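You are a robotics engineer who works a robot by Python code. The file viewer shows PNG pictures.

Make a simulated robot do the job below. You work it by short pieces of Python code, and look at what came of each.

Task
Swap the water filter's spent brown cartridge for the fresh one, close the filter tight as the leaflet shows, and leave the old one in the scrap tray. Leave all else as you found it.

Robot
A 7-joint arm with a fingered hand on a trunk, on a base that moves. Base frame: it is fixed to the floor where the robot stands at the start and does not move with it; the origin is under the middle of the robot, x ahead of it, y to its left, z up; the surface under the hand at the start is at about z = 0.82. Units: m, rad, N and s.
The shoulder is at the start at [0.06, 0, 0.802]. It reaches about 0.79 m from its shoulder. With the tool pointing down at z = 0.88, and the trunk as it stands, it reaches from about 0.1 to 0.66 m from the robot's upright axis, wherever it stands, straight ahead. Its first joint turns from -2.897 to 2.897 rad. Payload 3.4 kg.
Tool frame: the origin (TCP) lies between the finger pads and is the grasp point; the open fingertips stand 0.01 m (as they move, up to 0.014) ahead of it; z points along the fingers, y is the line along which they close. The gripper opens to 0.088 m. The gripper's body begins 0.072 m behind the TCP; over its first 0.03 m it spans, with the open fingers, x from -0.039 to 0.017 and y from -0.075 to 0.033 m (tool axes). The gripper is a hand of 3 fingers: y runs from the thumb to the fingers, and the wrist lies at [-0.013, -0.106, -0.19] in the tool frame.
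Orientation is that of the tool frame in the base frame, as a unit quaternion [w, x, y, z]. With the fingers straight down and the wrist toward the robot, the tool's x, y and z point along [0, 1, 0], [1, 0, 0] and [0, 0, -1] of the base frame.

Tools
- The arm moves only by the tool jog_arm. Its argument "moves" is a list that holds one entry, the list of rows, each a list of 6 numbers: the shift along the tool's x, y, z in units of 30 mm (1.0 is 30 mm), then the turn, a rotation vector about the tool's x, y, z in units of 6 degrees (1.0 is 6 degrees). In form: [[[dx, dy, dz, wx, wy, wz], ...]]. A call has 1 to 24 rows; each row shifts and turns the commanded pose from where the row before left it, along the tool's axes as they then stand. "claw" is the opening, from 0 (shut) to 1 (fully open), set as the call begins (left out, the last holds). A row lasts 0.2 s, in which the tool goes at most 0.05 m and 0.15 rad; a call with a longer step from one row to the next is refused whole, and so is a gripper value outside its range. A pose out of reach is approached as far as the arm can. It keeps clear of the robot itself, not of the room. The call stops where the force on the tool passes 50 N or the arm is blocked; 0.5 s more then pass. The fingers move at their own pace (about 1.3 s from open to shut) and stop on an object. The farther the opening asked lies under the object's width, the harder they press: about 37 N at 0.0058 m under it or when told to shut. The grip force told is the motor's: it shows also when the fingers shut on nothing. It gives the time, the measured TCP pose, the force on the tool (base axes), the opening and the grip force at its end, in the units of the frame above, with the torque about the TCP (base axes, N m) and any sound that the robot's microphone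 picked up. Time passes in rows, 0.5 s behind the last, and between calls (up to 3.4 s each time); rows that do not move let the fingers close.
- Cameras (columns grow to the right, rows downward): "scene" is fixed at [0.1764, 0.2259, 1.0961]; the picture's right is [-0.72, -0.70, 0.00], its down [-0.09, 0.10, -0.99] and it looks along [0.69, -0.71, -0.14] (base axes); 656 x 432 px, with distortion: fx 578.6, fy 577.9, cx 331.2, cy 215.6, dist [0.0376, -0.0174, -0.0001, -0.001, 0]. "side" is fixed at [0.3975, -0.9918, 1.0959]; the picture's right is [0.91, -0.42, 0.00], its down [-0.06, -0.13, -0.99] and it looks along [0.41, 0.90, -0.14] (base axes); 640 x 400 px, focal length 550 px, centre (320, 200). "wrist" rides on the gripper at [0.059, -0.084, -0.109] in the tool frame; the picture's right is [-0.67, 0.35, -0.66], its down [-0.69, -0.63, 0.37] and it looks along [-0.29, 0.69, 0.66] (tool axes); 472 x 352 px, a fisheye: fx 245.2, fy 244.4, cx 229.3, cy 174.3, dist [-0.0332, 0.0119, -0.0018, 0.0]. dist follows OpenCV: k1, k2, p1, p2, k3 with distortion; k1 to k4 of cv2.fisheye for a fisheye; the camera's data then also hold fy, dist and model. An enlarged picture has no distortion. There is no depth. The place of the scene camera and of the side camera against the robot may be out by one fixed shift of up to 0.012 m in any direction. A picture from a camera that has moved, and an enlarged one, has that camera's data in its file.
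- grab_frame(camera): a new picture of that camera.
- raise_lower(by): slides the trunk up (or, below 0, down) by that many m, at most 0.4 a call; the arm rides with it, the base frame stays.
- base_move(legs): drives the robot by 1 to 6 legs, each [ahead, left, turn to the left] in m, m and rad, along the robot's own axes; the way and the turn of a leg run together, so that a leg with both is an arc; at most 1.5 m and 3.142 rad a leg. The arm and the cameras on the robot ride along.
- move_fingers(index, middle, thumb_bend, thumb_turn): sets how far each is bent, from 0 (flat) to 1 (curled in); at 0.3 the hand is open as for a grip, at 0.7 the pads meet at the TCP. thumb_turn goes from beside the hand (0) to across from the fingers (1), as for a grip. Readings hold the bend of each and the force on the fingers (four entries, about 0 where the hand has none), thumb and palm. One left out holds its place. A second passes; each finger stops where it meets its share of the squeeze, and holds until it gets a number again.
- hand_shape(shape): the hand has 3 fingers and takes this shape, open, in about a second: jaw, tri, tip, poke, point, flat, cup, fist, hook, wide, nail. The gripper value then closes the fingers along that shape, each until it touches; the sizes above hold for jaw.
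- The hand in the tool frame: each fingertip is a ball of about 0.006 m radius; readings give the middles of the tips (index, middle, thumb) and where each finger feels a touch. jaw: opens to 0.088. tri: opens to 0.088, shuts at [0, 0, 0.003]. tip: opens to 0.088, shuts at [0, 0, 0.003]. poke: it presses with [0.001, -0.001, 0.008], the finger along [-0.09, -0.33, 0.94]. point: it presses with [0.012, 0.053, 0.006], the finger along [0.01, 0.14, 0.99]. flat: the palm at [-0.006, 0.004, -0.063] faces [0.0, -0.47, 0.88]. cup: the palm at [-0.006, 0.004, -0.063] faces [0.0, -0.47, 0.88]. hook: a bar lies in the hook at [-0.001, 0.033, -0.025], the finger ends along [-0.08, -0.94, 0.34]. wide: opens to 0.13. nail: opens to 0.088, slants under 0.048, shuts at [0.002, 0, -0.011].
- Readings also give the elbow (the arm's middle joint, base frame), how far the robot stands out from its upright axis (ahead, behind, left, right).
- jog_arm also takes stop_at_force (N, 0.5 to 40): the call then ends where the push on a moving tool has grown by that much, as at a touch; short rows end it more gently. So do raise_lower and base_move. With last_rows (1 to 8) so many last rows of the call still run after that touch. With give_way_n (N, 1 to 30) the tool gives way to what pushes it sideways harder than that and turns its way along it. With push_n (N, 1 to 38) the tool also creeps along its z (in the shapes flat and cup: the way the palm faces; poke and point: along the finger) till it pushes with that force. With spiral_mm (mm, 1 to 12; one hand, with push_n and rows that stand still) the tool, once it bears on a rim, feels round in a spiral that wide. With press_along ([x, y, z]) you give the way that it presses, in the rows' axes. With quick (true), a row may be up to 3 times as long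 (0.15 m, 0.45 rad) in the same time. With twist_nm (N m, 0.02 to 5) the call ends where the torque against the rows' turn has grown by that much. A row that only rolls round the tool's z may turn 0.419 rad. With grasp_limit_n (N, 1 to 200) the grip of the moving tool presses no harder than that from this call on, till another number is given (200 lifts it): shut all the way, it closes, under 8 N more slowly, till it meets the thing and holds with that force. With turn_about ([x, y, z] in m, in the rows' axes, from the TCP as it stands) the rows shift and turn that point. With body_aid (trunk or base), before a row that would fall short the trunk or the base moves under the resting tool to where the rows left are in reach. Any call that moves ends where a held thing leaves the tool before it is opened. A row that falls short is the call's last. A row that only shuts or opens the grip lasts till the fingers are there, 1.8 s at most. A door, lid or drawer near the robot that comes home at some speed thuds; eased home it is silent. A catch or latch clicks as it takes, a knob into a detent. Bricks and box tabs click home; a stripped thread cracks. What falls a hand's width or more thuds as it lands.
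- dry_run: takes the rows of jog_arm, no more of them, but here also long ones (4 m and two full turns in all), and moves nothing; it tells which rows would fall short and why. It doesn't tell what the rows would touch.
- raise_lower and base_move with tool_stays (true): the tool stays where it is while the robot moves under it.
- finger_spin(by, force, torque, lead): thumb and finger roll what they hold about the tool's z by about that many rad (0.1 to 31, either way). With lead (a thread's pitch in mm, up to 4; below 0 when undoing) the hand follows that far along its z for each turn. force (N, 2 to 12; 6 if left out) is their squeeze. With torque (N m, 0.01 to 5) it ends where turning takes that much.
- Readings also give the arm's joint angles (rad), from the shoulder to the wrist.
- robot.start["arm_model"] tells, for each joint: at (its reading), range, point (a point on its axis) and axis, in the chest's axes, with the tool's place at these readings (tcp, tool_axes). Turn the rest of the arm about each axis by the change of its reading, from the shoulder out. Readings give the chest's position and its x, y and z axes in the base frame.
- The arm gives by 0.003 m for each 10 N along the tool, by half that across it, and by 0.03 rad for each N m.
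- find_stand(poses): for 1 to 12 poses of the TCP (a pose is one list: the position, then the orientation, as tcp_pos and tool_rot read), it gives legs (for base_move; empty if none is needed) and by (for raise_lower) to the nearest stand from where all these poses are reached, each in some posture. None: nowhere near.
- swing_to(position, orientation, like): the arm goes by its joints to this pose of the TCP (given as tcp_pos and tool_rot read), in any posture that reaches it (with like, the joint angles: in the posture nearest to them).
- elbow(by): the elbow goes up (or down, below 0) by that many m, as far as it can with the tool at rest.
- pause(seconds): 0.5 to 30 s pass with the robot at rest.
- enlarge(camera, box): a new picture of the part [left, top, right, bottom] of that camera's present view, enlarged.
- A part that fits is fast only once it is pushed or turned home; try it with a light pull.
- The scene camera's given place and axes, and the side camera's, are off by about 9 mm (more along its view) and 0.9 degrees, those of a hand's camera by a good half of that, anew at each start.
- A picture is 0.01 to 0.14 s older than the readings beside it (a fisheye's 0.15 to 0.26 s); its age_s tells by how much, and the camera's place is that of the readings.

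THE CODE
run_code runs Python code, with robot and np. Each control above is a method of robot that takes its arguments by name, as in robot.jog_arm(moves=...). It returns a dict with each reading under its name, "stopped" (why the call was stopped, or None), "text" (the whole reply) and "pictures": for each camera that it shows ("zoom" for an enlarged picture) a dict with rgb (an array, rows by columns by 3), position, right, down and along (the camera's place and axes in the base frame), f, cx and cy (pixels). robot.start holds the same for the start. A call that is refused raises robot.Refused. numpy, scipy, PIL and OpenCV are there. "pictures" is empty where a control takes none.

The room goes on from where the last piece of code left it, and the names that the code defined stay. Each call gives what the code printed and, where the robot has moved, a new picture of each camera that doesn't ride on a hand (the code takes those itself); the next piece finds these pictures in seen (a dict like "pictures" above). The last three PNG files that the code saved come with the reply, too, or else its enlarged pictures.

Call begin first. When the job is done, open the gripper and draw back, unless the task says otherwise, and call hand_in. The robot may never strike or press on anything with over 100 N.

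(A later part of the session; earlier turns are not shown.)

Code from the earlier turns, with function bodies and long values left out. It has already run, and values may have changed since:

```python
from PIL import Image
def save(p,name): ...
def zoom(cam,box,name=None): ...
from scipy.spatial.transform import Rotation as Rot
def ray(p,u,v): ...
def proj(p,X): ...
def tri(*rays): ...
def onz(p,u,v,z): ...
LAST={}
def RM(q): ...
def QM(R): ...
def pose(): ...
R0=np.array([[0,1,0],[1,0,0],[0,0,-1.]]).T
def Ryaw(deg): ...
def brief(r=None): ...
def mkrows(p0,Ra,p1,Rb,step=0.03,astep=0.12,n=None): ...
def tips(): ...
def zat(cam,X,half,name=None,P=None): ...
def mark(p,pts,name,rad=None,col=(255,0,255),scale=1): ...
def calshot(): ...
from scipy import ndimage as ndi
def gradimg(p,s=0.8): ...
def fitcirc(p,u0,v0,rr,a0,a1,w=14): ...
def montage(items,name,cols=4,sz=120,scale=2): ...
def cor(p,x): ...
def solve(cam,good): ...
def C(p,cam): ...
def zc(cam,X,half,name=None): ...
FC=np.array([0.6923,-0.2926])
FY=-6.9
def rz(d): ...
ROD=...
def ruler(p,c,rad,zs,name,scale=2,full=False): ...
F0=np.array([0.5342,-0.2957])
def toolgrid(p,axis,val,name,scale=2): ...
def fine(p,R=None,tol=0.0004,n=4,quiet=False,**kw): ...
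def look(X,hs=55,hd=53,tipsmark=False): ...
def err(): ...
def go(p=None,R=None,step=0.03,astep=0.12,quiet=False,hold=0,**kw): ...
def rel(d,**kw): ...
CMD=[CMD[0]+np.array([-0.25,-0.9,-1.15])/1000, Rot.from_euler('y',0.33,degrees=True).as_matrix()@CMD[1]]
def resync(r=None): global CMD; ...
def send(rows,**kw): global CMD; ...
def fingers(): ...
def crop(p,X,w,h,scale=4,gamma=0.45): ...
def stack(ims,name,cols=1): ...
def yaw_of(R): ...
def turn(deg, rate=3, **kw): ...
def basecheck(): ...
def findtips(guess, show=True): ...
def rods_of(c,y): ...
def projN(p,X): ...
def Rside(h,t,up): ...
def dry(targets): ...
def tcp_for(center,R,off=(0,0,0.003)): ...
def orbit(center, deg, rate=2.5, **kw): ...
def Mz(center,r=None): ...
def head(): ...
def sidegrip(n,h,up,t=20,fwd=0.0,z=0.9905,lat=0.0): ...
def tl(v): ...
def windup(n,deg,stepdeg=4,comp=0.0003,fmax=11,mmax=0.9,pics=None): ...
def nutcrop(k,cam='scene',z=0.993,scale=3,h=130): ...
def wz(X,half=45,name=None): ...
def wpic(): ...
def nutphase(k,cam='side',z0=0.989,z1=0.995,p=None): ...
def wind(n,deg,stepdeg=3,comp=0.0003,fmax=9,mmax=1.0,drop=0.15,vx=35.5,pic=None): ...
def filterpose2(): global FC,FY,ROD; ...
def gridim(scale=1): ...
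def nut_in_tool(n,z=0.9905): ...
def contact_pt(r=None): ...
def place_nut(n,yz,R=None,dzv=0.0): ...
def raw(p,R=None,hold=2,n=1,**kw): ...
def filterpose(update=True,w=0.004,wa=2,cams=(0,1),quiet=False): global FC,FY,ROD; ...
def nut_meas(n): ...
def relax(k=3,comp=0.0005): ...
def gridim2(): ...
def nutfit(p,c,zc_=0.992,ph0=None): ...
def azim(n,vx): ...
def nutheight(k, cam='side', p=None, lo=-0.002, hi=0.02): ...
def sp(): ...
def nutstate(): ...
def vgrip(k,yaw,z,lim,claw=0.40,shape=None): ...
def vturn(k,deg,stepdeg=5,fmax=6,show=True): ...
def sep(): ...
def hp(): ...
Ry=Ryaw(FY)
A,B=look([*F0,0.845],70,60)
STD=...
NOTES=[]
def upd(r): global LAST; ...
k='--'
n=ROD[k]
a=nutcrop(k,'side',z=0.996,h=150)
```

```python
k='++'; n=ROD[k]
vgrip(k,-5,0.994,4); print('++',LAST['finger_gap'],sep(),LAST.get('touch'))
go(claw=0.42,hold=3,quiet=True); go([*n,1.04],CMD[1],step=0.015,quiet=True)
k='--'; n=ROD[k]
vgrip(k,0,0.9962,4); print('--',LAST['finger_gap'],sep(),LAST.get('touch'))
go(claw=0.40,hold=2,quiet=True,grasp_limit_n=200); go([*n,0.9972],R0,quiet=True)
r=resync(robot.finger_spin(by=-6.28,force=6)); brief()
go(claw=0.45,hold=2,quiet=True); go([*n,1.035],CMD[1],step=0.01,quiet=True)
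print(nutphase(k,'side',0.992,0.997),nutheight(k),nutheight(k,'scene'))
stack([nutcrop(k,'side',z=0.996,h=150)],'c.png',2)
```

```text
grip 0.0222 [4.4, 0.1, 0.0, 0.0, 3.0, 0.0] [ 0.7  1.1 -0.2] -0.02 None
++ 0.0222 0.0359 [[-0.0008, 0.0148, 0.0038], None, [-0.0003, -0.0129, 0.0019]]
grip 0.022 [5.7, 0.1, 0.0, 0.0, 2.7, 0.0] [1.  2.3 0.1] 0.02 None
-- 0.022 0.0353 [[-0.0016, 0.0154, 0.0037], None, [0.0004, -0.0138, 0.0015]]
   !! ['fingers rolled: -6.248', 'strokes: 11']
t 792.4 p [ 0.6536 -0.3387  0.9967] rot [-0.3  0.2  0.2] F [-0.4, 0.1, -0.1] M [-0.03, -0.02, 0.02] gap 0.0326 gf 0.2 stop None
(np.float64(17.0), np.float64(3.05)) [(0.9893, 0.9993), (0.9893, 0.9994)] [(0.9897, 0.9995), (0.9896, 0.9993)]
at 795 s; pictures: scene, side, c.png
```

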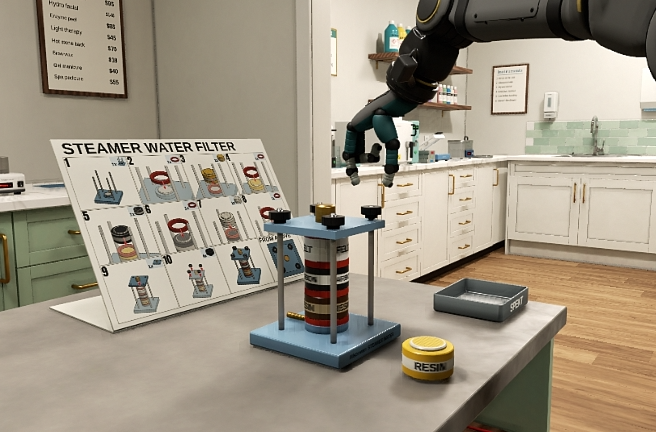

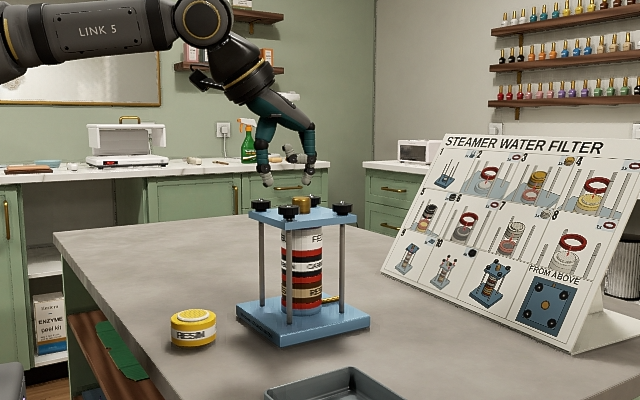

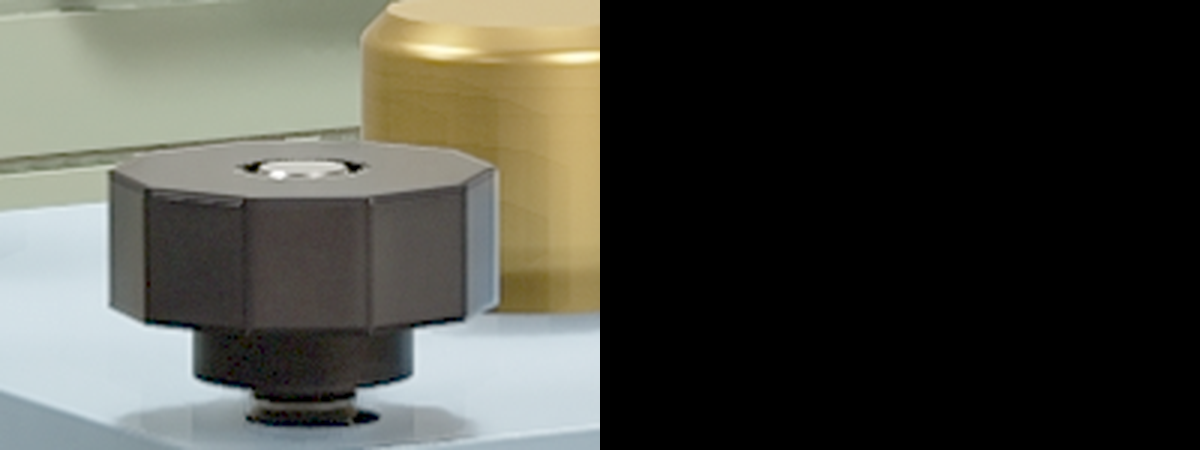

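```python
ps=filterpose()
def vturn(k,deg,stepdeg=4,fmax=6,drop=0.09,show=True):
    n=ROD[k]; peak=0
    for i in range(int(round(abs(deg)/stepdeg))):
        Q=Rot.from_euler('z',np.sign(deg)*stepdeg,degrees=True).as_matrix()
        r=raw(CMD[0],Q@CMD[1],hold=0); m=-np.sign(deg)*Mz(n); peak=max(peak,m)
        print(round(yaw_of(pose()[1]),1),'F',tl(r['ft_force']),'M',round(m,2),r['finger forces'][0],r['finger forces'][4],sep(),'ph',nutphase(k,'side' if k!='++' else 'scene')[0] if show else '')
        if r['stopped'] or np.linalg.norm(r['ft_force'])>fmax or m<peak-drop or sep()<0.029: break
for k in ('++','-+','+-'):
    n=ROD[k]; ph=float(nutphase(k,'side' if k!='++' else 'scene')[0]); yw=ph+10-36; print(k,ph,yw)
    if vgrip(k,yw,0.994,14): vturn(k,28)
    go(claw=0.42,hold=3,quiet=True); resync(); go([*n,1.035],CMD[1],step=0.01,quiet=True)
nutstate(); save(zc('side',[*FC,0.99],55),'a.png')
```

```text
filter [ 0.6907 -0.2909] 7.16 score 84.53 shift mm [ 0. -0.]
++ 13.0 -13.0
grip 0.0221 [13.4, 0.0, 0.0, 0.0, 12.0, 0.0] [0.1 2.3 0.1] 0.02 None
-9.2 F [1.  0.5 0.2] M -0.01 7.7 6.7 0.0345 ph 13.5
-5.4 F [-0.2  1.9  0.3] M 0.05 6.2 5.1 0.0348 ph 12.5
-1.1 F [0.  0.9 0.1] M 0.03 7.7 6.7 0.0318 ph 13.0
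2.4 F [-0.6 -0.2 -0.8] M 0.08 9.2 8.4 0.0318 ph 14.0
6.3 F [-1.8  0.8 -0.7] M 0.16 13.7 11.6 0.0312 ph 14.5
10.6 F [ 2.4  0.9 -0.4] M 0.06 12.3 12.9 0.031 ph 14.5
-+ 16.5 -9.5
grip 0.0206 [13.1, 0.0, 0.0, 0.0, 13.0, 0.0] [-0.  -0.2 -0.3] 0.03 None
-5.6 F [-1.4 -0.2  0.1] M 0.01 12.8 12.3 0.0332 ph 16.5
-1.9 F [-1.8  0.8 -0.3] M 0.03 12.4 11.9 0.0332 ph 16.5
2.3 F [-2.4  0.8  0.1] M 0.09 13.3 12.6 0.0343 ph 16.5
6.0 F [-2.1  0.9 -0.2] M 0.19 14.1 13.1 0.0322 ph 16.5
10.0 F [-1.4  0.2  0. ] M 0.26 15.4 14.1 0.0336 ph 16.5
14.5 F [ 4.1 -1.   1.4] M 0.13 10.9 14.0 0.0316 ph 16.5
+- 12.5 -13.5
grip 0.0053 [17.4, 0.0, 0.0, 0.1, 14.5, 0.0] [ 2.8  0.4 -5.2] -0.07 None
-9.6 F [ 4.5  2.6 -1.8] M 0.02 16.9 14.6 0.024 ph 12.5
-- phase rel 8.8 9.3 [(0.9892, 0.9992), (0.9892, 0.9994)]
-+ phase rel 9.3 7.8 [(0.9857, 0.9957), (0.986, 0.9959)]
+- phase rel 4.8  [(0.9861, 0.996), (0.986, 0.9962)]
++ phase rel 3.3 5.8 [(1.0261, 1.0272), (0.9861, 0.9961)]
at 835 s; pictures: scene, side, a.png
```

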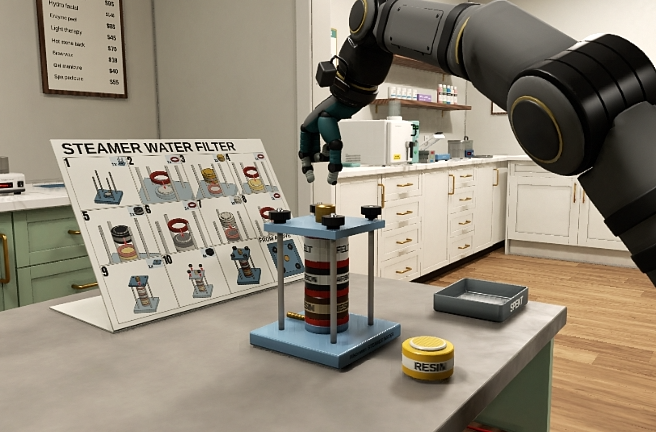

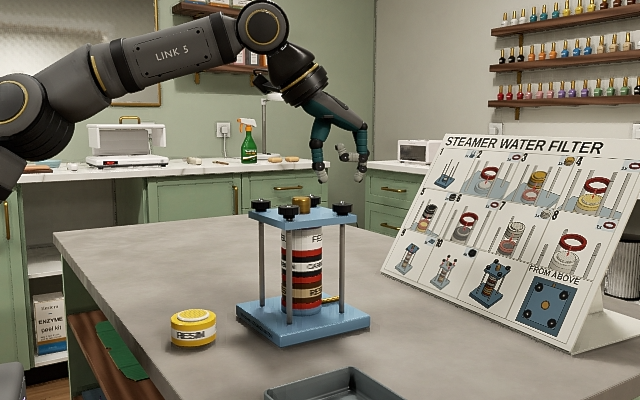

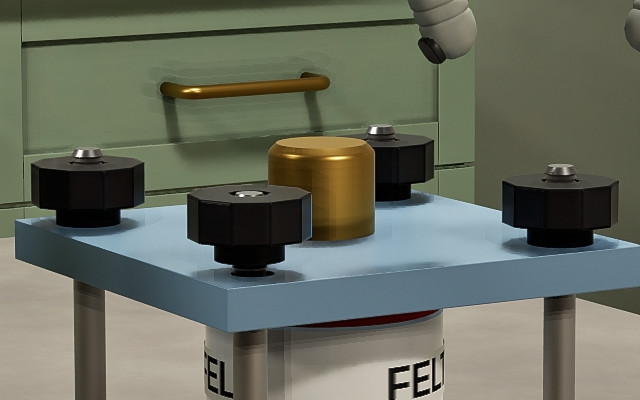

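```python
go([*n,1.05],R0,quiet=True); go([0.66,-0.29,1.05],R0,quiet=True); upd(robot.elbow(by=0.15))
def vturn(k,deg,stepdeg=4,fmax=6,drop=0.09,show=True,minsep=0.029):
    n=ROD[k]; peak=0
    for i in range(int(round(abs(deg)/stepdeg))):
        Q=Rot.from_euler('z',np.sign(deg)*stepdeg,degrees=True).as_matrix()
        r=raw(CMD[0],Q@CMD[1],hold=0); m=-np.sign(deg)*Mz(n); peak=max(peak,m)
        print(round(yaw_of(pose()[1]),1),'F',tl(r['ft_force']),'M',round(m,2),r['finger forces'][0],r['finger forces'][4],sep(),r['finger_gap'],'ph',nutphase(k,'side' if k!='++' else 'scene')[0] if show else '')
        if r['stopped'] or np.linalg.norm(r['ft_force'])>fmax or m<peak-drop or sep()<minsep: break
for k in ('-+','+-','++'):
    n=ROD[k]; ph=float(nutphase(k,'side' if k!='++' else 'scene')[0]); yw=ph+18-36; print(k,ph,yw)
    if vgrip(k,yw,0.994,8): vturn(k,30,stepdeg=6,drop=1,minsep=0.022)
    go(claw=0.42,hold=3,quiet=True); resync(); go([*n,1.035],CMD[1],step=0.01,quiet=True)
nutstate(); save(zc('side',[*FC,0.99],55),'a.png')
```

```text
!! ['out of reach, approached as far as the arm can: row 1']
-+ 16.0 -2.0
grip 0.0237 [7.3, 0.0, 0.1, 0.0, 7.2, 0.0] [-0.2  0.1 -0.6] 0.04 None
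4.0 F [ 0.2 -1.3 -0.1] M 0.06 6.9 7.5 0.0356 0.0234 ph 16.5
9.8 F [-2.2  0.6  0.7] M 0.11 8.2 7.7 0.0351 0.0238 ph 16.5
16.3 F [ 2.4 -0.6 -0.3] M 0.09 5.8 8.4 0.0351 0.0238 ph 16.5
22.2 F [ 4.6 -1.6 -0.5] M 0.13 6.0 10.0 0.0333 0.0244 ph 16.5
27.9 F [ 5.   0.7 -0.6] M 0.15 6.3 10.4 0.0345 0.0243 ph 16.0
+- 12.0 -6.0
grip 0.0127 [0.0, 0.1, 0.0, 0.1, 0.0, 0.1] [-1.2  2.3 -1.7] 0.01 None
-0.3 F [-1.9  1.9 -3.4] M -0.0 10.1 8.4 0.0279 0.0126 ph 12.5
5.7 F [-3.2  1.5 -3.6] M 0.04 10.2 8.5 0.0275 0.0127 ph 12.5
11.5 F [-3.3  1.8 -2.8] M 0.17 11.3 9.6 0.0272 0.0128 ph 12.5
17.4 F [-2.   2.1 -4. ] M 0.23 13.9 13.6 0.0276 0.0125 ph 12.0
23.5 F [-5.3 -0.  -2.4] M 0.12 28.1 8.6 0.0273 0.0123 ph 12.0
++ 13.0 -5.0
grip 0.0218 [9.0, 0.0, 0.0, 0.1, 6.5, 0.1] [0.1 2.8 0.8] -0.01 None
0.8 F [-0.6  2.3 -0.6] M 0.07 8.9 6.4 0.0345 0.0217 ph 14.0
7.0 F [-1.9  1.4 -0.4] M 0.13 8.7 7.3 0.034 0.0209 ph 14.5
12.8 F [-1.7  1.  -0.8] M 0.24 11.4 9.0 0.0356 0.0214 ph 13.5
19.0 F [3.6 1.  0.1] M 0.15 7.7 9.1 0.035 0.0222 ph 13.0
24.9 F [ 3.9  1.3 -0.1] M 0.19 7.7 10.1 0.0349 0.0224 ph 13.5
-- phase rel 9.3 10.3 [(0.9891, 0.9994), (0.9892, 0.9997)]
-+ phase rel 9.3 7.3 [(0.9857, 0.9957), (0.986, 0.9959)]
+- phase rel 4.8  [(0.986, 0.996), (0.986, 0.9962)]
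++ phase rel 3.8 5.8 [(0.9932, 0.9948), (0.9862, 0.9964)]
at 878 s; pictures: scene, side, a.png
```

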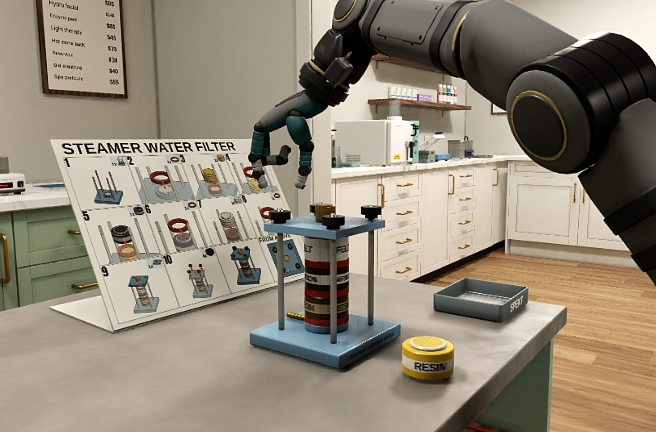

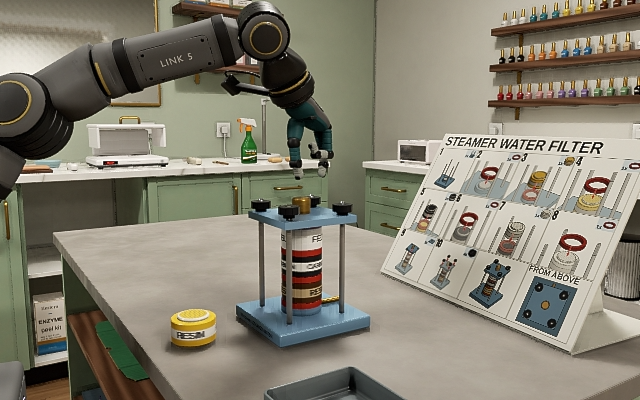

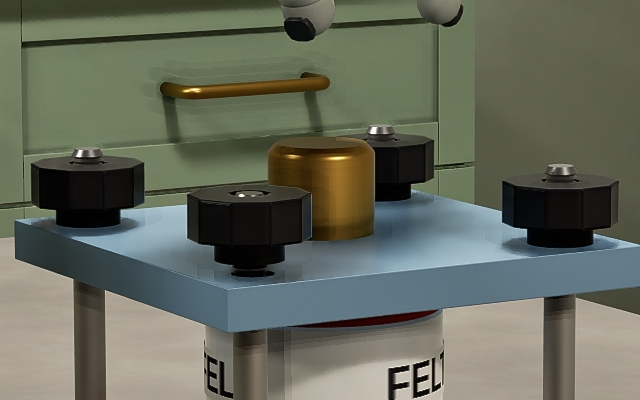

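```python
def home(z=1.05):
    if CMD[0][2]<z-0.005: go([*CMD[0][:2],z],CMD[1],step=0.015,quiet=True)
    go([0.64,-0.29,z],R0,quiet=True,astep=0.1); upd(robot.elbow(by=0.15))
def status(n,vx,sg=-1):
    r=LAST; m=sg*Mz(n)
    print(round(yaw_of(pose()[1]),1),'off',((pose()[0][:2]-n)*1000).round(1),'F',tl(r['ft_force']),'M',round(m,2),r['finger forces'][0],r['finger forces'][4],sep(),'az',azim(n,vx),'x',r['fingertips'][0][0],r['fingertips'][2][0],r['stopped'] or '')
    return m
def vstep(deg,shift=(0,0)):
    Q=Rot.from_euler('z',deg,degrees=True).as_matrix(); return raw(CMD[0]+[shift[0],shift[1],0],Q@CMD[1],hold=0)
home(); ps=filterpose(); k='-+'; n=ROD[k]; vx=FY+7.3; print(vx)
if vgrip(k,vx-12-36,0.994,4):
    for i in range(5): vstep(4.4); status(n,vx)
    for lim in (15,200):
        r=raw(CMD[0],hold=2,claw=0.0,grasp_limit_n=lim); status(n,vx)
```

```text
!! ['out of reach, approached as far as the arm can: row 1']
filter [ 0.6907 -0.2909] 7.17 score 84.96 shift mm [-0.02 -0.  ]
14.468462001148538
grip 0.0181 [5.0, 0.0, 0.1, 0.1, 3.4, 0.0] [-1.   2.5 -2.2] 0.03 None
-29.2 off [ 0.4 -0.2] F [-1.4  2.3 -1.5] M 0.04 5.0 3.2 0.0299 az [29.1, 27.0] x 0.0002 0.0003 
-24.9 off [ 0.5 -0.7] F [-1.4  0.9 -1.5] M 0.06 4.5 3.6 0.0312 az [31.1, 29.7] x 0.0 0.0012 
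-20.8 off [ 0.3 -0.5] F [-2.3  1.8 -2.8] M 0.1 6.1 4.1 0.0306 az [33.8, 27.4] x -0.0005 0.0026 
-16.1 off [ 0.7 -0.2] F [-2.7  0.4 -0.8] M 0.13 5.2 4.6 0.0322 az [3.8, 32.0] x -0.0005 0.0025 
-11.6 off [1.2 1. ] F [ 2.4  1.2 -2.7] M 0.07 3.8 5.0 0.0298 az [14.1, 34.2] x 0.0 0.0015 
-11.6 off [0.5 1.5] F [ 3.5  0.9 -1.6] M 0.06 14.6 14.7 0.0276 az [19.3, 34.4] x 0.0008 0.0011 
-11.6 off [0.1 2.6] F [ 5.3 -0.8 -0.8] M 0.06 31.1 32.7 0.0276 az [23.7, 26.1] x 0.0008 0.0024
at 892 s; pictures: scene, side, 1066_zoom.png, 1067_zoom.png
```

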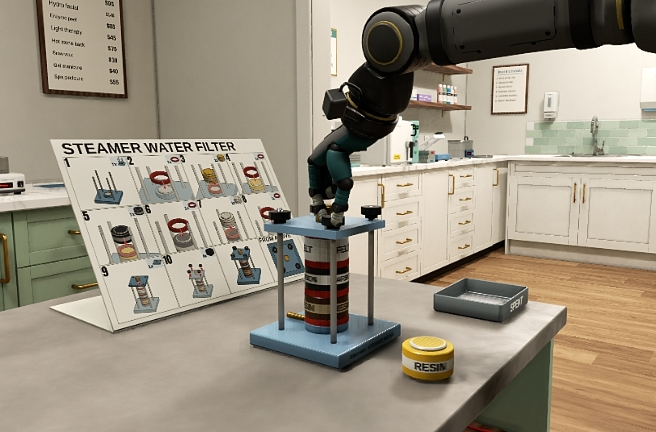

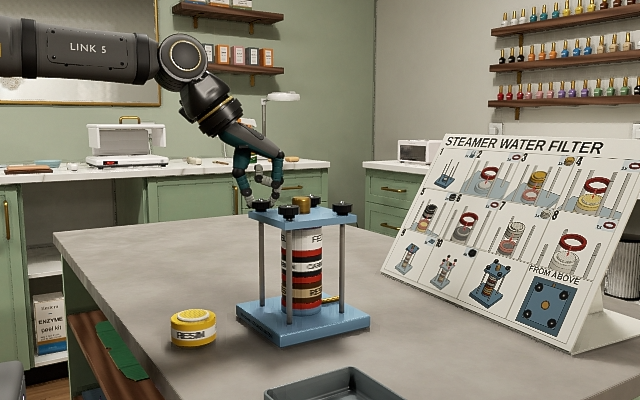

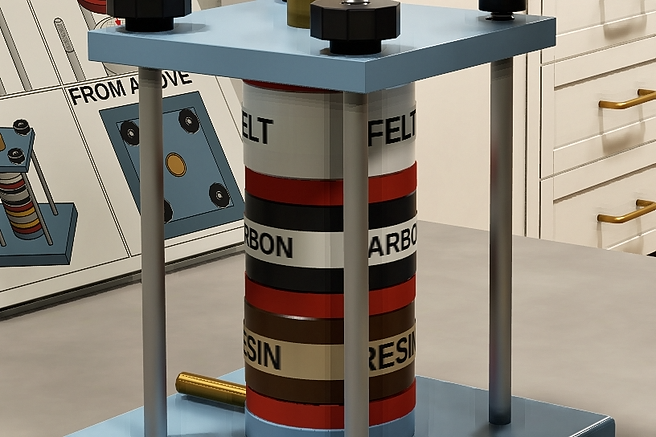

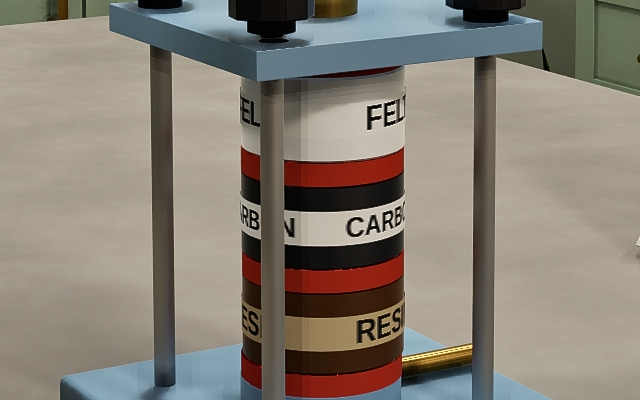

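```python
go(claw=0.40,hold=3,quiet=True); resync()
Ry=Ryaw(vx+18-36)
for z in (0.997,0.9955,0.994,0.9925,0.994,0.9955,0.997):
    go([*n,z],Ry,quiet=True,step=0.005)
    r=go(claw=0.0,hold=3,grasp_limit_n=4,quiet=True)
    print(z,r['tcp_pos'][2],'sep',sep(),r['finger_gap'],r['finger forces'][0],r['finger forces'][4],tl(r['mean force']),r.get('touch'))
    go(claw=0.40,hold=2,quiet=True)
print(LAST['joint angles'])
go([*n,1.04],Ry,step=0.015,quiet=True)
```

```text
0.997 0.9971 sep 0.0288 0.0136 6.6 3.6 [ 0.5  1.1 -2. ] [[0.0006, 0.0128, 0.0044], None, [-0.0003, -0.0143, 0.0021]]
0.9955 0.9948 sep 0.0297 0.0117 6.5 4.5 [-0.3  1.5 -1.3] [[0.0005, 0.0129, 0.0044], None, [0.0002, -0.0145, 0.0029]]
0.994 0.9937 sep 0.032 0.0207 3.8 3.7 [-0.6 -0.2 -1. ] [[0.0002, 0.0137, 0.0035], None, [0.0011, -0.0153, 0.0021]]
0.9925 0.9918 sep 0.0288 0.0096 5.9 5.4 [-0.6  0.9 -1.2] [[-0.0003, 0.0129, 0.0047], None, [-0.0006, -0.0138, 0.0028]]
0.994 0.9929 sep 0.0295 0.0119 0.0 0.0 [-0.3  0.6 -1.1] None
0.9955 0.9959 sep 0.0286 0.0122 0.0 0.1 [-0.6  0.6 -1. ] None
0.997 1.0017 sep 0.0231 0.0132 1.5 0.3 [-1.1  1.  -4. ] [[-0.0011, 0.0121, 0.0093], None, None]
[-1.124, -0.051, -1.115, 1.604, -0.098, 0.913, 0.089]
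at 926 s; pictures: scene, side
```

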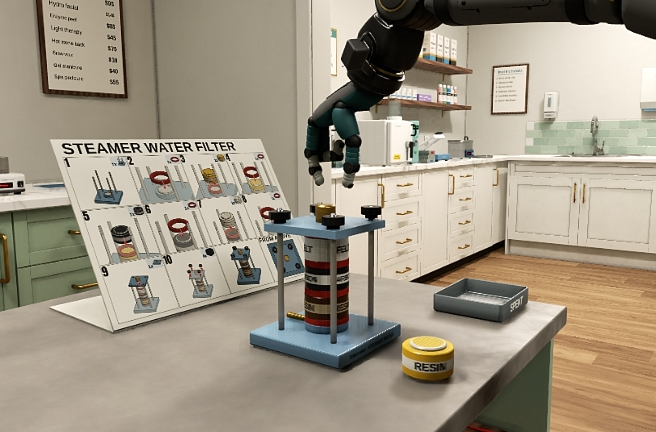

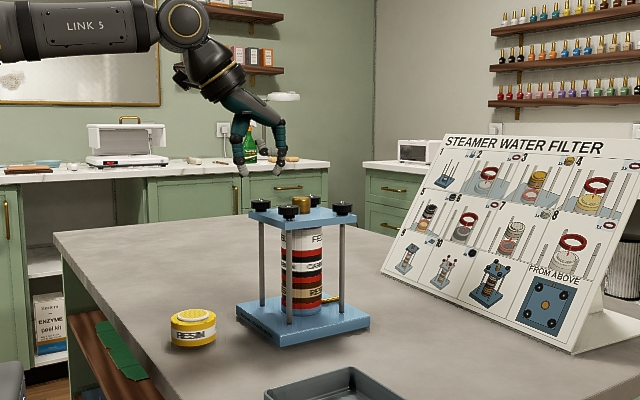

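```python
home(); k='--'; n=ROD[k]
def headz(k):
    hs=nutheight(k,'side')+nutheight(k,'scene'); c=[(a+b)/2 for a,b in hs if 0.009<b-a<0.011]
    return float(np.median(c)) if c else None
hz=headz(k); print(hz)
go([*n,1.04],R0,claw=0.42,quiet=True,grasp_limit_n=200); go([*n,hz+0.02],R0,step=0.01,quiet=True); r=go([*n,hz+0.0025],R0,stop_at_force=4,step=0.005)
r=resync(robot.finger_spin(by=-15,force=6,lead=-1.75)); brief(); fingers(); print(headz(k))
stack([nutcrop(k,'side',z=1.0,h=180),nutcrop(k,'scene',z=1.0,h=180)],'c.png',2)
```

```text
!! ['out of reach, approached as far as the arm can: row 1']
0.9944
t 932.0 p [ 0.656  -0.3383  0.9969] rot [ 0.2  0.  -0.2] F [0.5, -0.5, 0.3] M [0.0, -0.01, 0.02] gap 0.0352 gf 0.0 stop None
    err [ 1.36 -0.35  0.    0.13 -0.   -0.13]
   !! ['fingers rolled: -8.779', 'strokes: 8']
t 1013.0 p [ 0.6515 -0.3363  0.9997] rot [-0.7  0.  24.7] F [0.5, -1.3, -0.6] M [0.02, 0.0, 0.0] gap 0.0309 gf 0.1 stop None
   ff [0.0, 0.1, 0.1, 0.0, 0.0, 0.0] tips [[-0.0012, 0.0225, 0.0036], [-0.0075, -0.0029, -0.0398], [-0.0001, -0.0223, 0.0022]] {}
0.9957499999999999
at 1013 s; pictures: scene, side, c.png
```

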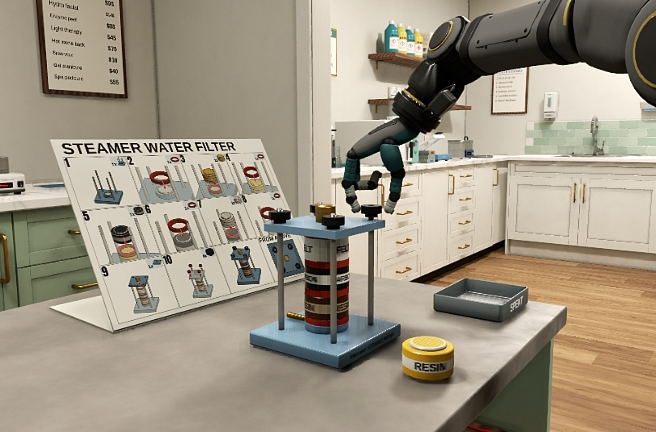

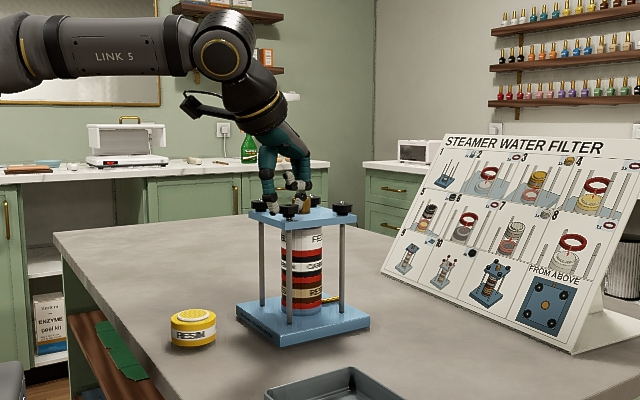

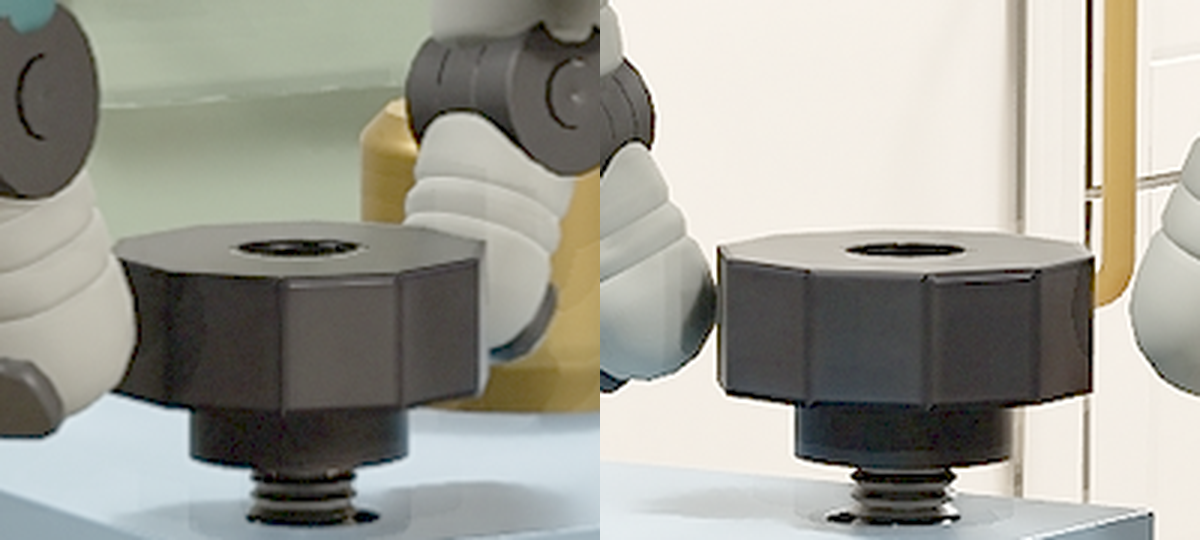

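```python
def spin(k,by,hz,force=6,yaw=0,**kw):
    n=ROD[k]
    go([*n,hz+0.0028],Ryaw(yaw),claw=0.40,quiet=True,step=0.005,astep=0.1,hold=1)
    r=resync(robot.finger_spin(by=by,force=force,**kw))
    return r
hz=0.9957
for i in range(4):
    r=spin('--',-6.5,hz+0.0008); h=headz('--'); print(r['time_s'],r['tcp_pos'],r['stopped'],r['finger_gap'],'head',h)
    if r['stopped'] or h is None: break
    hz=h
stack([nutcrop(k,'side',z=1.0,h=180),nutcrop(k,'scene',z=1.0,h=180)],'c.png',2)
```

```text
!! ['fingers rolled: -6.545', 'strokes: 11']
1039.5 [0.654, -0.3387, 0.9988] None 0.0332 head 0.99585
   !! ['fingers rolled: -6.51', 'strokes: 11']
1064.8 [0.6528, -0.3374, 1.0007] None 0.0275 head 0.99575
   !! ['fingers rolled: -6.51', 'strokes: 11']
1089.9 [0.6544, -0.3383, 0.9981] None 0.0285 head 0.9957499999999999
   !! ['fingers rolled: -6.458', 'strokes: 10']
1113.7 [0.6567, -0.3378, 0.9991] None 0.0338 head 0.9958499999999999
at 1114 s; pictures: scene, side, c.png
```

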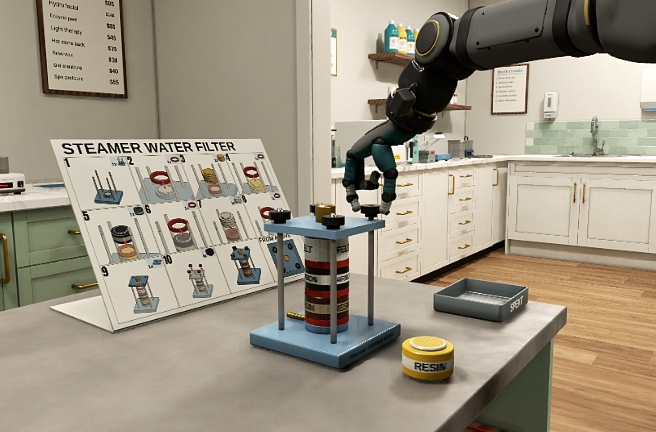

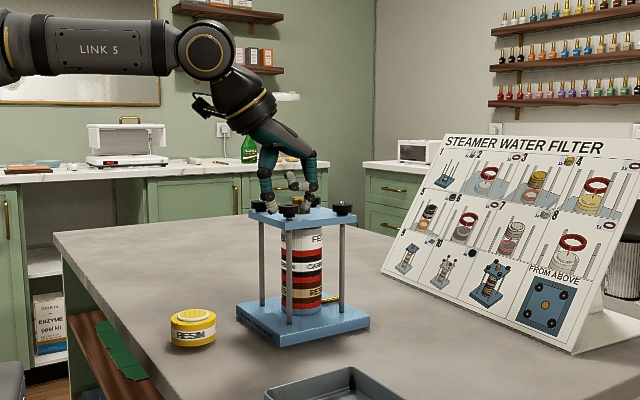

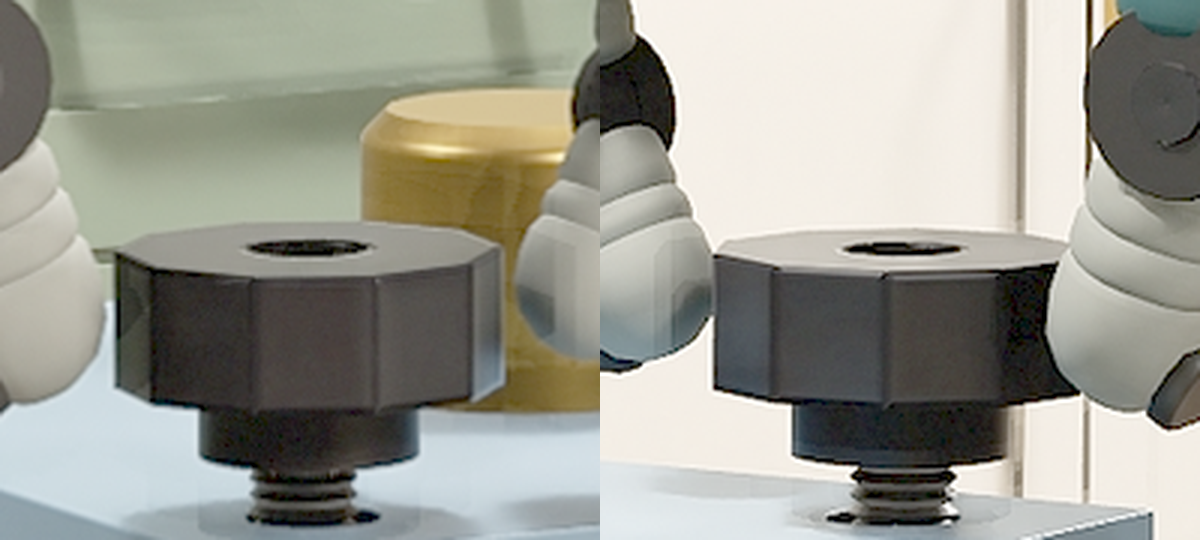

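```python
k='--'; n=ROD[k]; ph=float(nutphase(k,'side',0.993,0.998)[0]); yw=(ph+18+18)%36-18; print(ph,yw)
vgrip(k,yw,0.9985,7); print(sep())
for i in range(6):
    r=raw(CMD[0]+[0,0,0.003],hold=1,n=2); print(r['tcp_pos'],r['ft_force'],sep(),r['finger forces'],headz(k))
    if r['stopped'] or r['ft_force'][2]<-6: break
A,B=look([*n,1.008])
```

```text
18.5 0.5
grip 0.0212 [7.0, 0.0, 0.1, 0.0, 6.4, 0.0] [ 0.9 -0.1  0.1] 0.01 None
0.0334
[0.653, -0.3367, 1.001] [1.4, 1.6, -0.5] 0.0334 [7.2, 0.1, 0.0, 0.1, 6.1, 0.1] 0.9986
[0.6527, -0.3376, 1.0042] [1.2, 2.4, -1.1] 0.0334 [7.3, 0.0, 0.1, 0.0, 6.5, 0.0] 1.000425
[0.6526, -0.3371, 1.0073] [0.5, 1.3, -1.1] 0.0334 [7.2, 0.0, 0.0, 0.0, 6.3, 0.0] 1.0041
[0.6536, -0.3379, 1.0108] [1.1, 0.6, 0.2] 0.0343 [7.3, 0.0, 0.0, 0.1, 6.2, 0.1] 1.00655
[0.6521, -0.3381, 1.0148] [-0.2, -0.2, -0.4] 0.0343 [6.7, 0.1, 0.0, 0.0, 6.9, 0.1] 1.0099999999999998
[0.6517, -0.3374, 1.0169] [0.3, -0.2, 0.3] 0.0343 [6.7, 0.0, 0.1, 0.0, 6.7, 0.0] 1.01275
at 1122 s; pictures: scene, side, a.png, b.png
```

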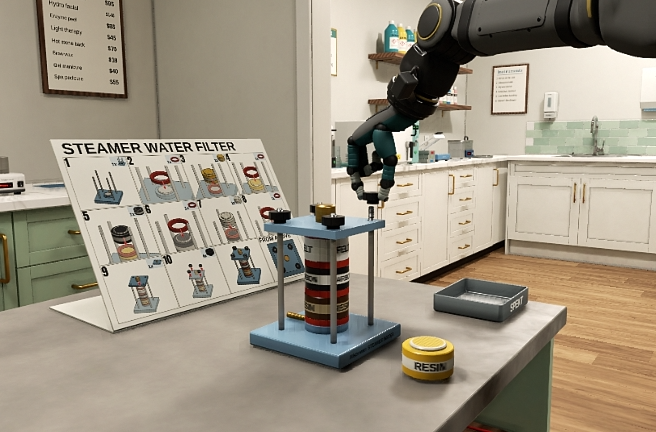

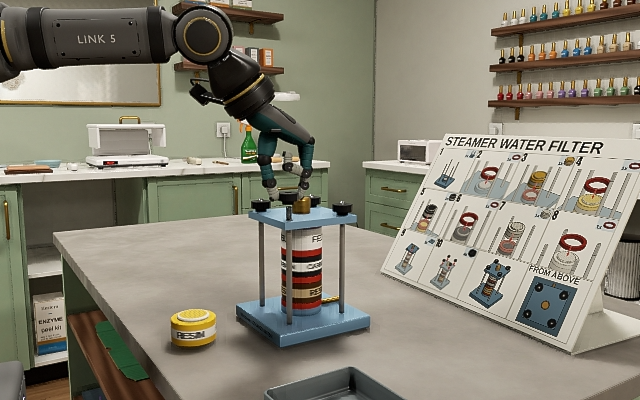

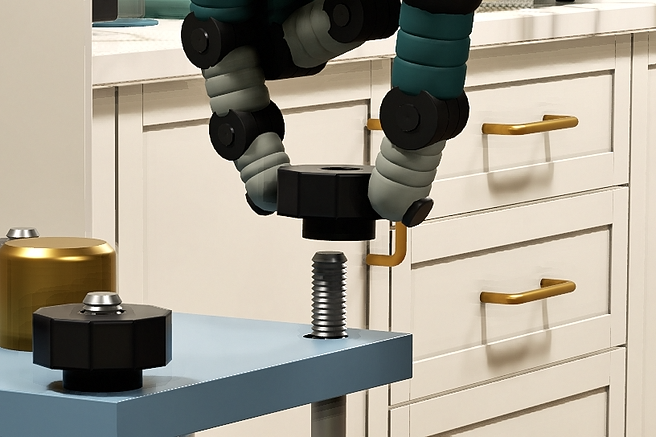

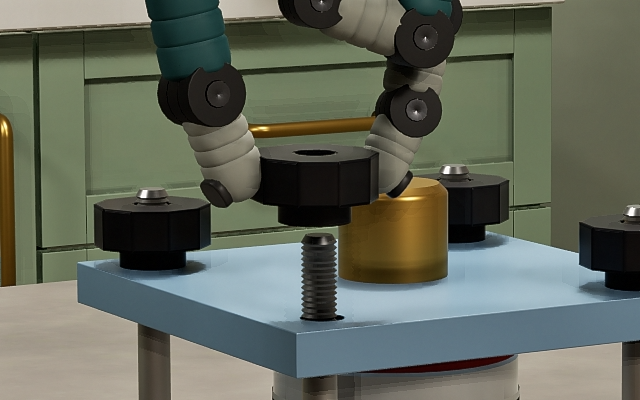

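```python
PARK={'--':np.array([0.53,-0.19]),'-+':np.array([0.57,-0.145]),'++':np.array([0.61,-0.10]),'+-':np.array([0.65,-0.055])}
PARKZ={}
def setdown(xy,z_expect,R=None,claw=0.42,f=2.0,travel=1.05,above=0.012,under=0.005,up=0.05):
    R=R0 if R is None else R
    go([*CMD[0][:2],travel],CMD[1],step=0.015,quiet=True); go([*xy,travel],R,quiet=True,astep=0.08)
    r=go([*xy,z_expect+above],R,quiet=True,hold=1)
    if r['stopped']: brief(); return None
    r=go([*xy,z_expect-under],R,step=0.0015,stop_at_force=f); z=LAST['tcp_pos'][2]
    return z
z=setdown(PARK['--'],0.835); print(z,LAST['joint angles'])
A,B=look([*PARK['--'],0.835])
```

```text
!! ["stopped in row 12: the force on the tool changed by as much as was asked; the commanded pose now lies on the row's line, as far along as the tool got"]
t 1129.9 p [ 0.5306 -0.1883  0.8334] rot [ 0.1 -0.1  0.1] F [0.2, 0.2, 1.0] M [-0.03, -0.02, 0.0] gap 0.0212 gf 6.7 stop stopped in row 12: the force on the tool changed by as much as was asked; the commanded pose now lies on the row's line, as far along as the tool got
    err [0. 0. 0. 0. 0. 0.]
0.8334 [-0.286, -0.323, -0.063, 2.457, -0.387, 0.394, 0.527]
at 1130 s; pictures: scene, side, a.png, b.png
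```

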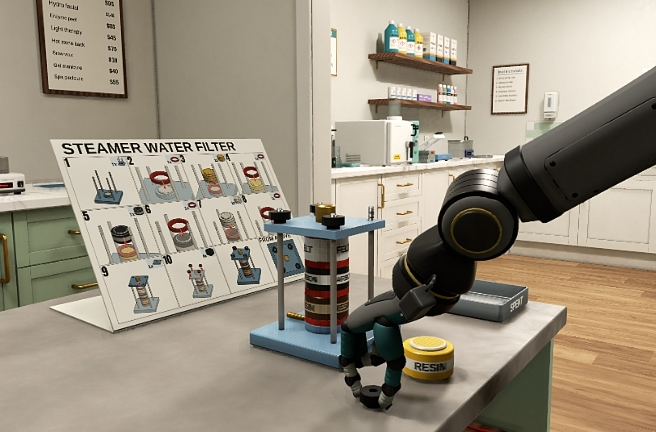

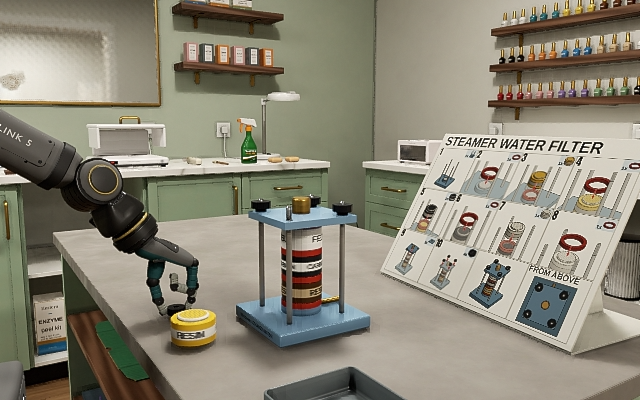

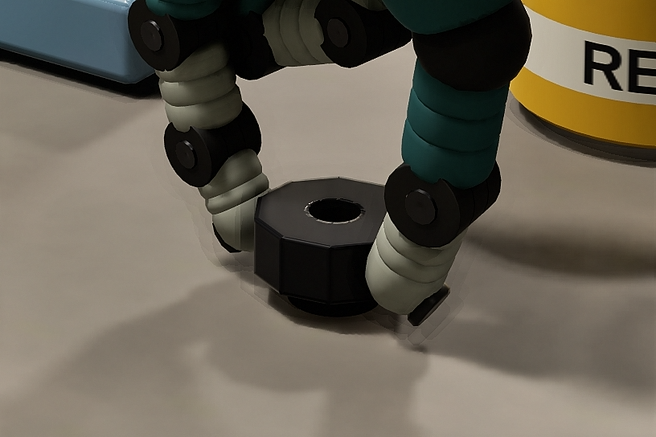

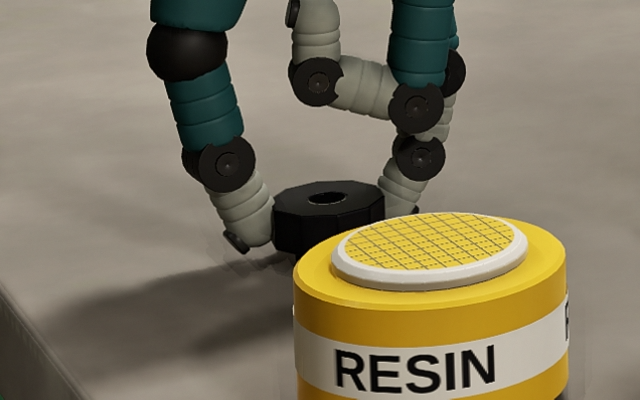

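```python
PARKZ['--']=0.8334
go(claw=0.42,hold=3,quiet=True); rel([0,0,0.03],step=0.01,quiet=True); home(); ps=filterpose()
for k in ('-+','+-','++'):
    n=ROD[k]; vx=FY+6.5
    vgrip(k,vx+18-36,0.994,4); print(k,sep())
    go(claw=0.42,hold=2,quiet=True); go([*n,1.035],CMD[1],step=0.015,quiet=True)
save(zc('scene',[*PARK['--'],0.83],55),'a.png')
```

```text
!! ['out of reach, approached as far as the arm can: row 1']
filter [ 0.6907 -0.2909] 7.17 score 85.09 shift mm [ 0.   -0.01]
grip 0.0131 [5.5, 0.1, 0.1, 0.1, 4.4, 0.1] [ 1.1  1.1 -1.4] 0.03 None
-+ 0.0298
grip 0.0096 [0.1, 0.1, 0.1, 0.0, 0.1, 0.0] [-1.4  2.6 -0.7] 0.03 None
+- 0.0289
grip 0.0237 [4.0, 0.1, 0.1, 0.0, 3.5, 0.0] [ 0.9 -0.2 -0.1] -0.02 None
++ 0.0366
at 1164 s; pictures: scene, side, a.png
```

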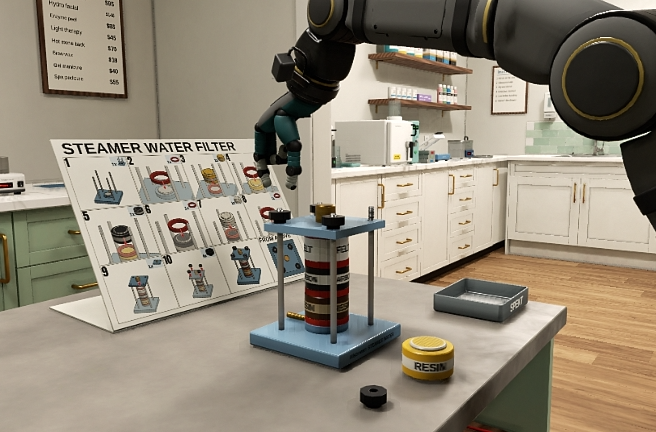

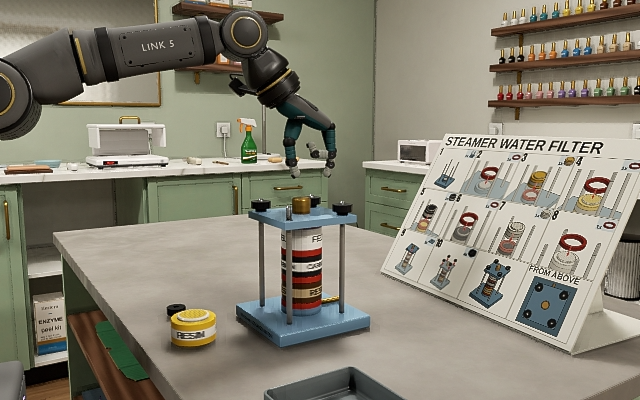

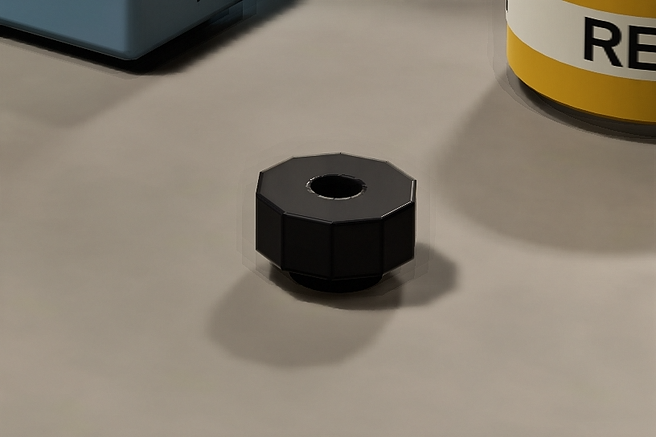

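```python
home(1.07)
fr=[]
for i in range(8):
    upd(robot.pause(seconds=0.5+0.013*i)); fr.append(np.asarray(zc('scene',[*FC,0.985],58)['rgb']).astype(float).mean(-1))
fr=np.array(fr); sd=ndi.gaussian_filter(fr,(0,0.7,0.7)).std(0); print(sd.max(),np.median(sd))
Image.fromarray(np.clip(sd*30,0,255).astype(np.uint8)).save('a.png'); save(zc('scene',[*FC,0.985],58),'b.png')
```

```text
!! ['out of reach, approached as far as the arm can: row 1']
1.3054200924111283 0.27656309724886147
at 1172 s; pictures: scene, side, a.png, b.png
```

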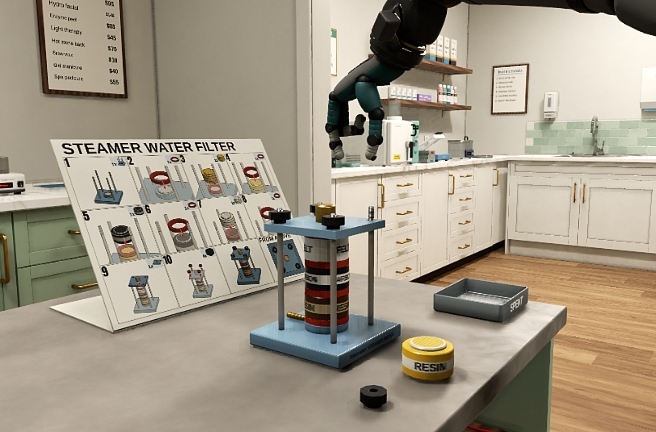

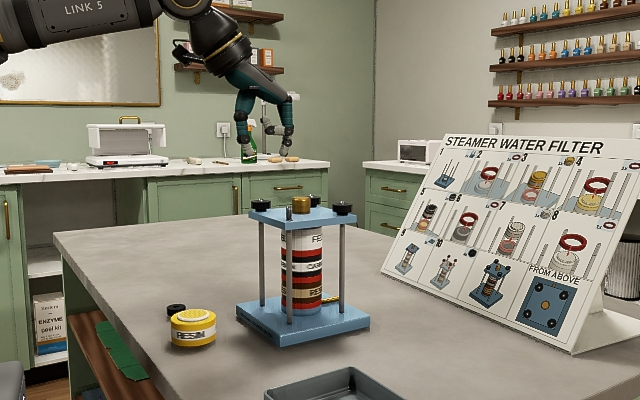

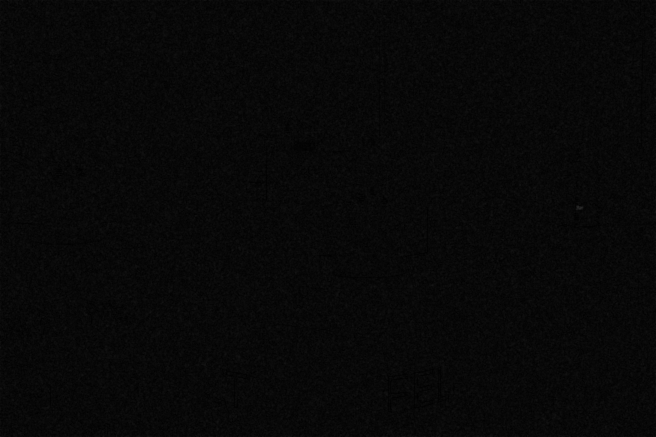

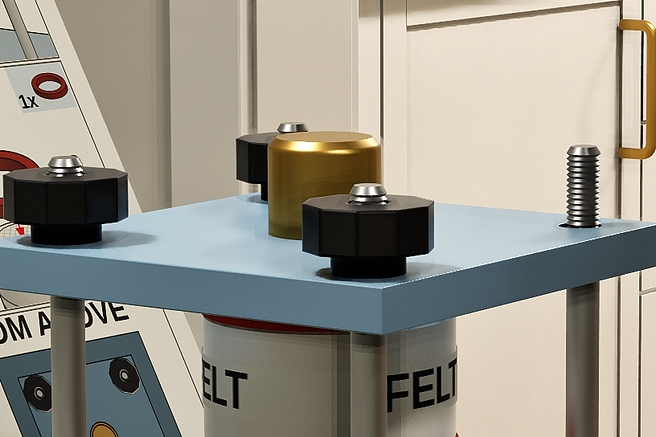

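```python
k='-+'; n=ROD[k]; vx=FY+7.3
def sstatus(n,vx,sg=-1):
    r=LAST; m=sg*Mz(n); T=tips()
    print(round(head(),1),'F',tl(r['ft_force']),'M',round(m,2),r['finger forces'][0],r['finger forces'][4],sep(),'az',azim(n,vx),'z',T[0,2].round(4),T[2,2].round(4),r['stopped'] or '')
    return m
def sstep(n,deg,fwd=0.0,lat=0.0,hold=0):
    p,R=CMD; Q=Rot.from_euler('z',deg,degrees=True).as_matrix(); c=np.array([n[0],n[1],0.])
    d=R[:,2].copy(); d[2]=0; d/=np.linalg.norm(d)
    return raw(c+Q@(p-c)+fwd*d+lat*R[:,1],Q@R,hold=hold)
go([n[0]-0.01,n[1]+0.03,1.05],Rside(-88,8,False),astep=0.1,claw=0.40); print(LAST['joint angles'],LAST['elbow'])
sidegrip(n,-88,False,t=8,fwd=0.0,z=0.990)
r=go(claw=0.0,hold=4,grasp_limit_n=6,quiet=True); sstatus(n,vx)
if not r['stopped']:
    for i in range(6):
        r=sstep(n,3.5); sstatus(n,vx)
        if r['stopped'] or np.linalg.norm(r['ft_force'])>7: break
print(nutphase(k,'side'))
stack([crop(zc('side',[*n,0.997],53),[*n,0.991],300,140,3)],'c.png')
```

```text
t 1175.5 p [ 0.6344 -0.2215  1.05  ] rot [-82.   -1.2   1.7] F [-0.3, -0.1, 0.2] M [-0.02, 0.01, 0.05] gap 0.034 gf 0.1 stop None
    err [ 0.46  2.23 -0.   -0.02  0.11 -0.07]
[-0.632, 0.176, -0.056, 1.703, -1.484, 1.424, 0.379] [0.2663, -0.2056, 1.1524]
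t 1178.6 p [ 0.6437 -0.2522  0.9903] rot [-82.   -1.2   1.7] F [1.0, 0.8, 0.2] M [-0.01, -0.04, 0.02] gap 0.034 gf 0.0 stop None
    err [ 0.02 -0.5  -0.09 -0.02  0.12 -0.07]
-87.8 F [-0.3  3.  -1.1] M 0.08 7.5 5.0 0.0281 az [21.7, 15.9] z 0.9903 0.9897 
-84.4 F [-1.5  2.9 -4.5] M -0.02 0.0 0.1 0.0293 az [20.8, 19.0] z 0.9902 0.9902 
-80.7 F [ 0.1  2.4 -0.4] M 0.09 7.8 4.8 0.0284 az [23.2, 24.1] z 0.9904 0.989 
-77.6 F [-3.6 -0.1 -7.5] M 0.1 0.1 0.0 0.0287 az [27.3, 26.9] z 0.9898 0.9883 
(np.float64(16.5), np.float64(2.06))
at 1183 s; pictures: scene, side, c.png
```

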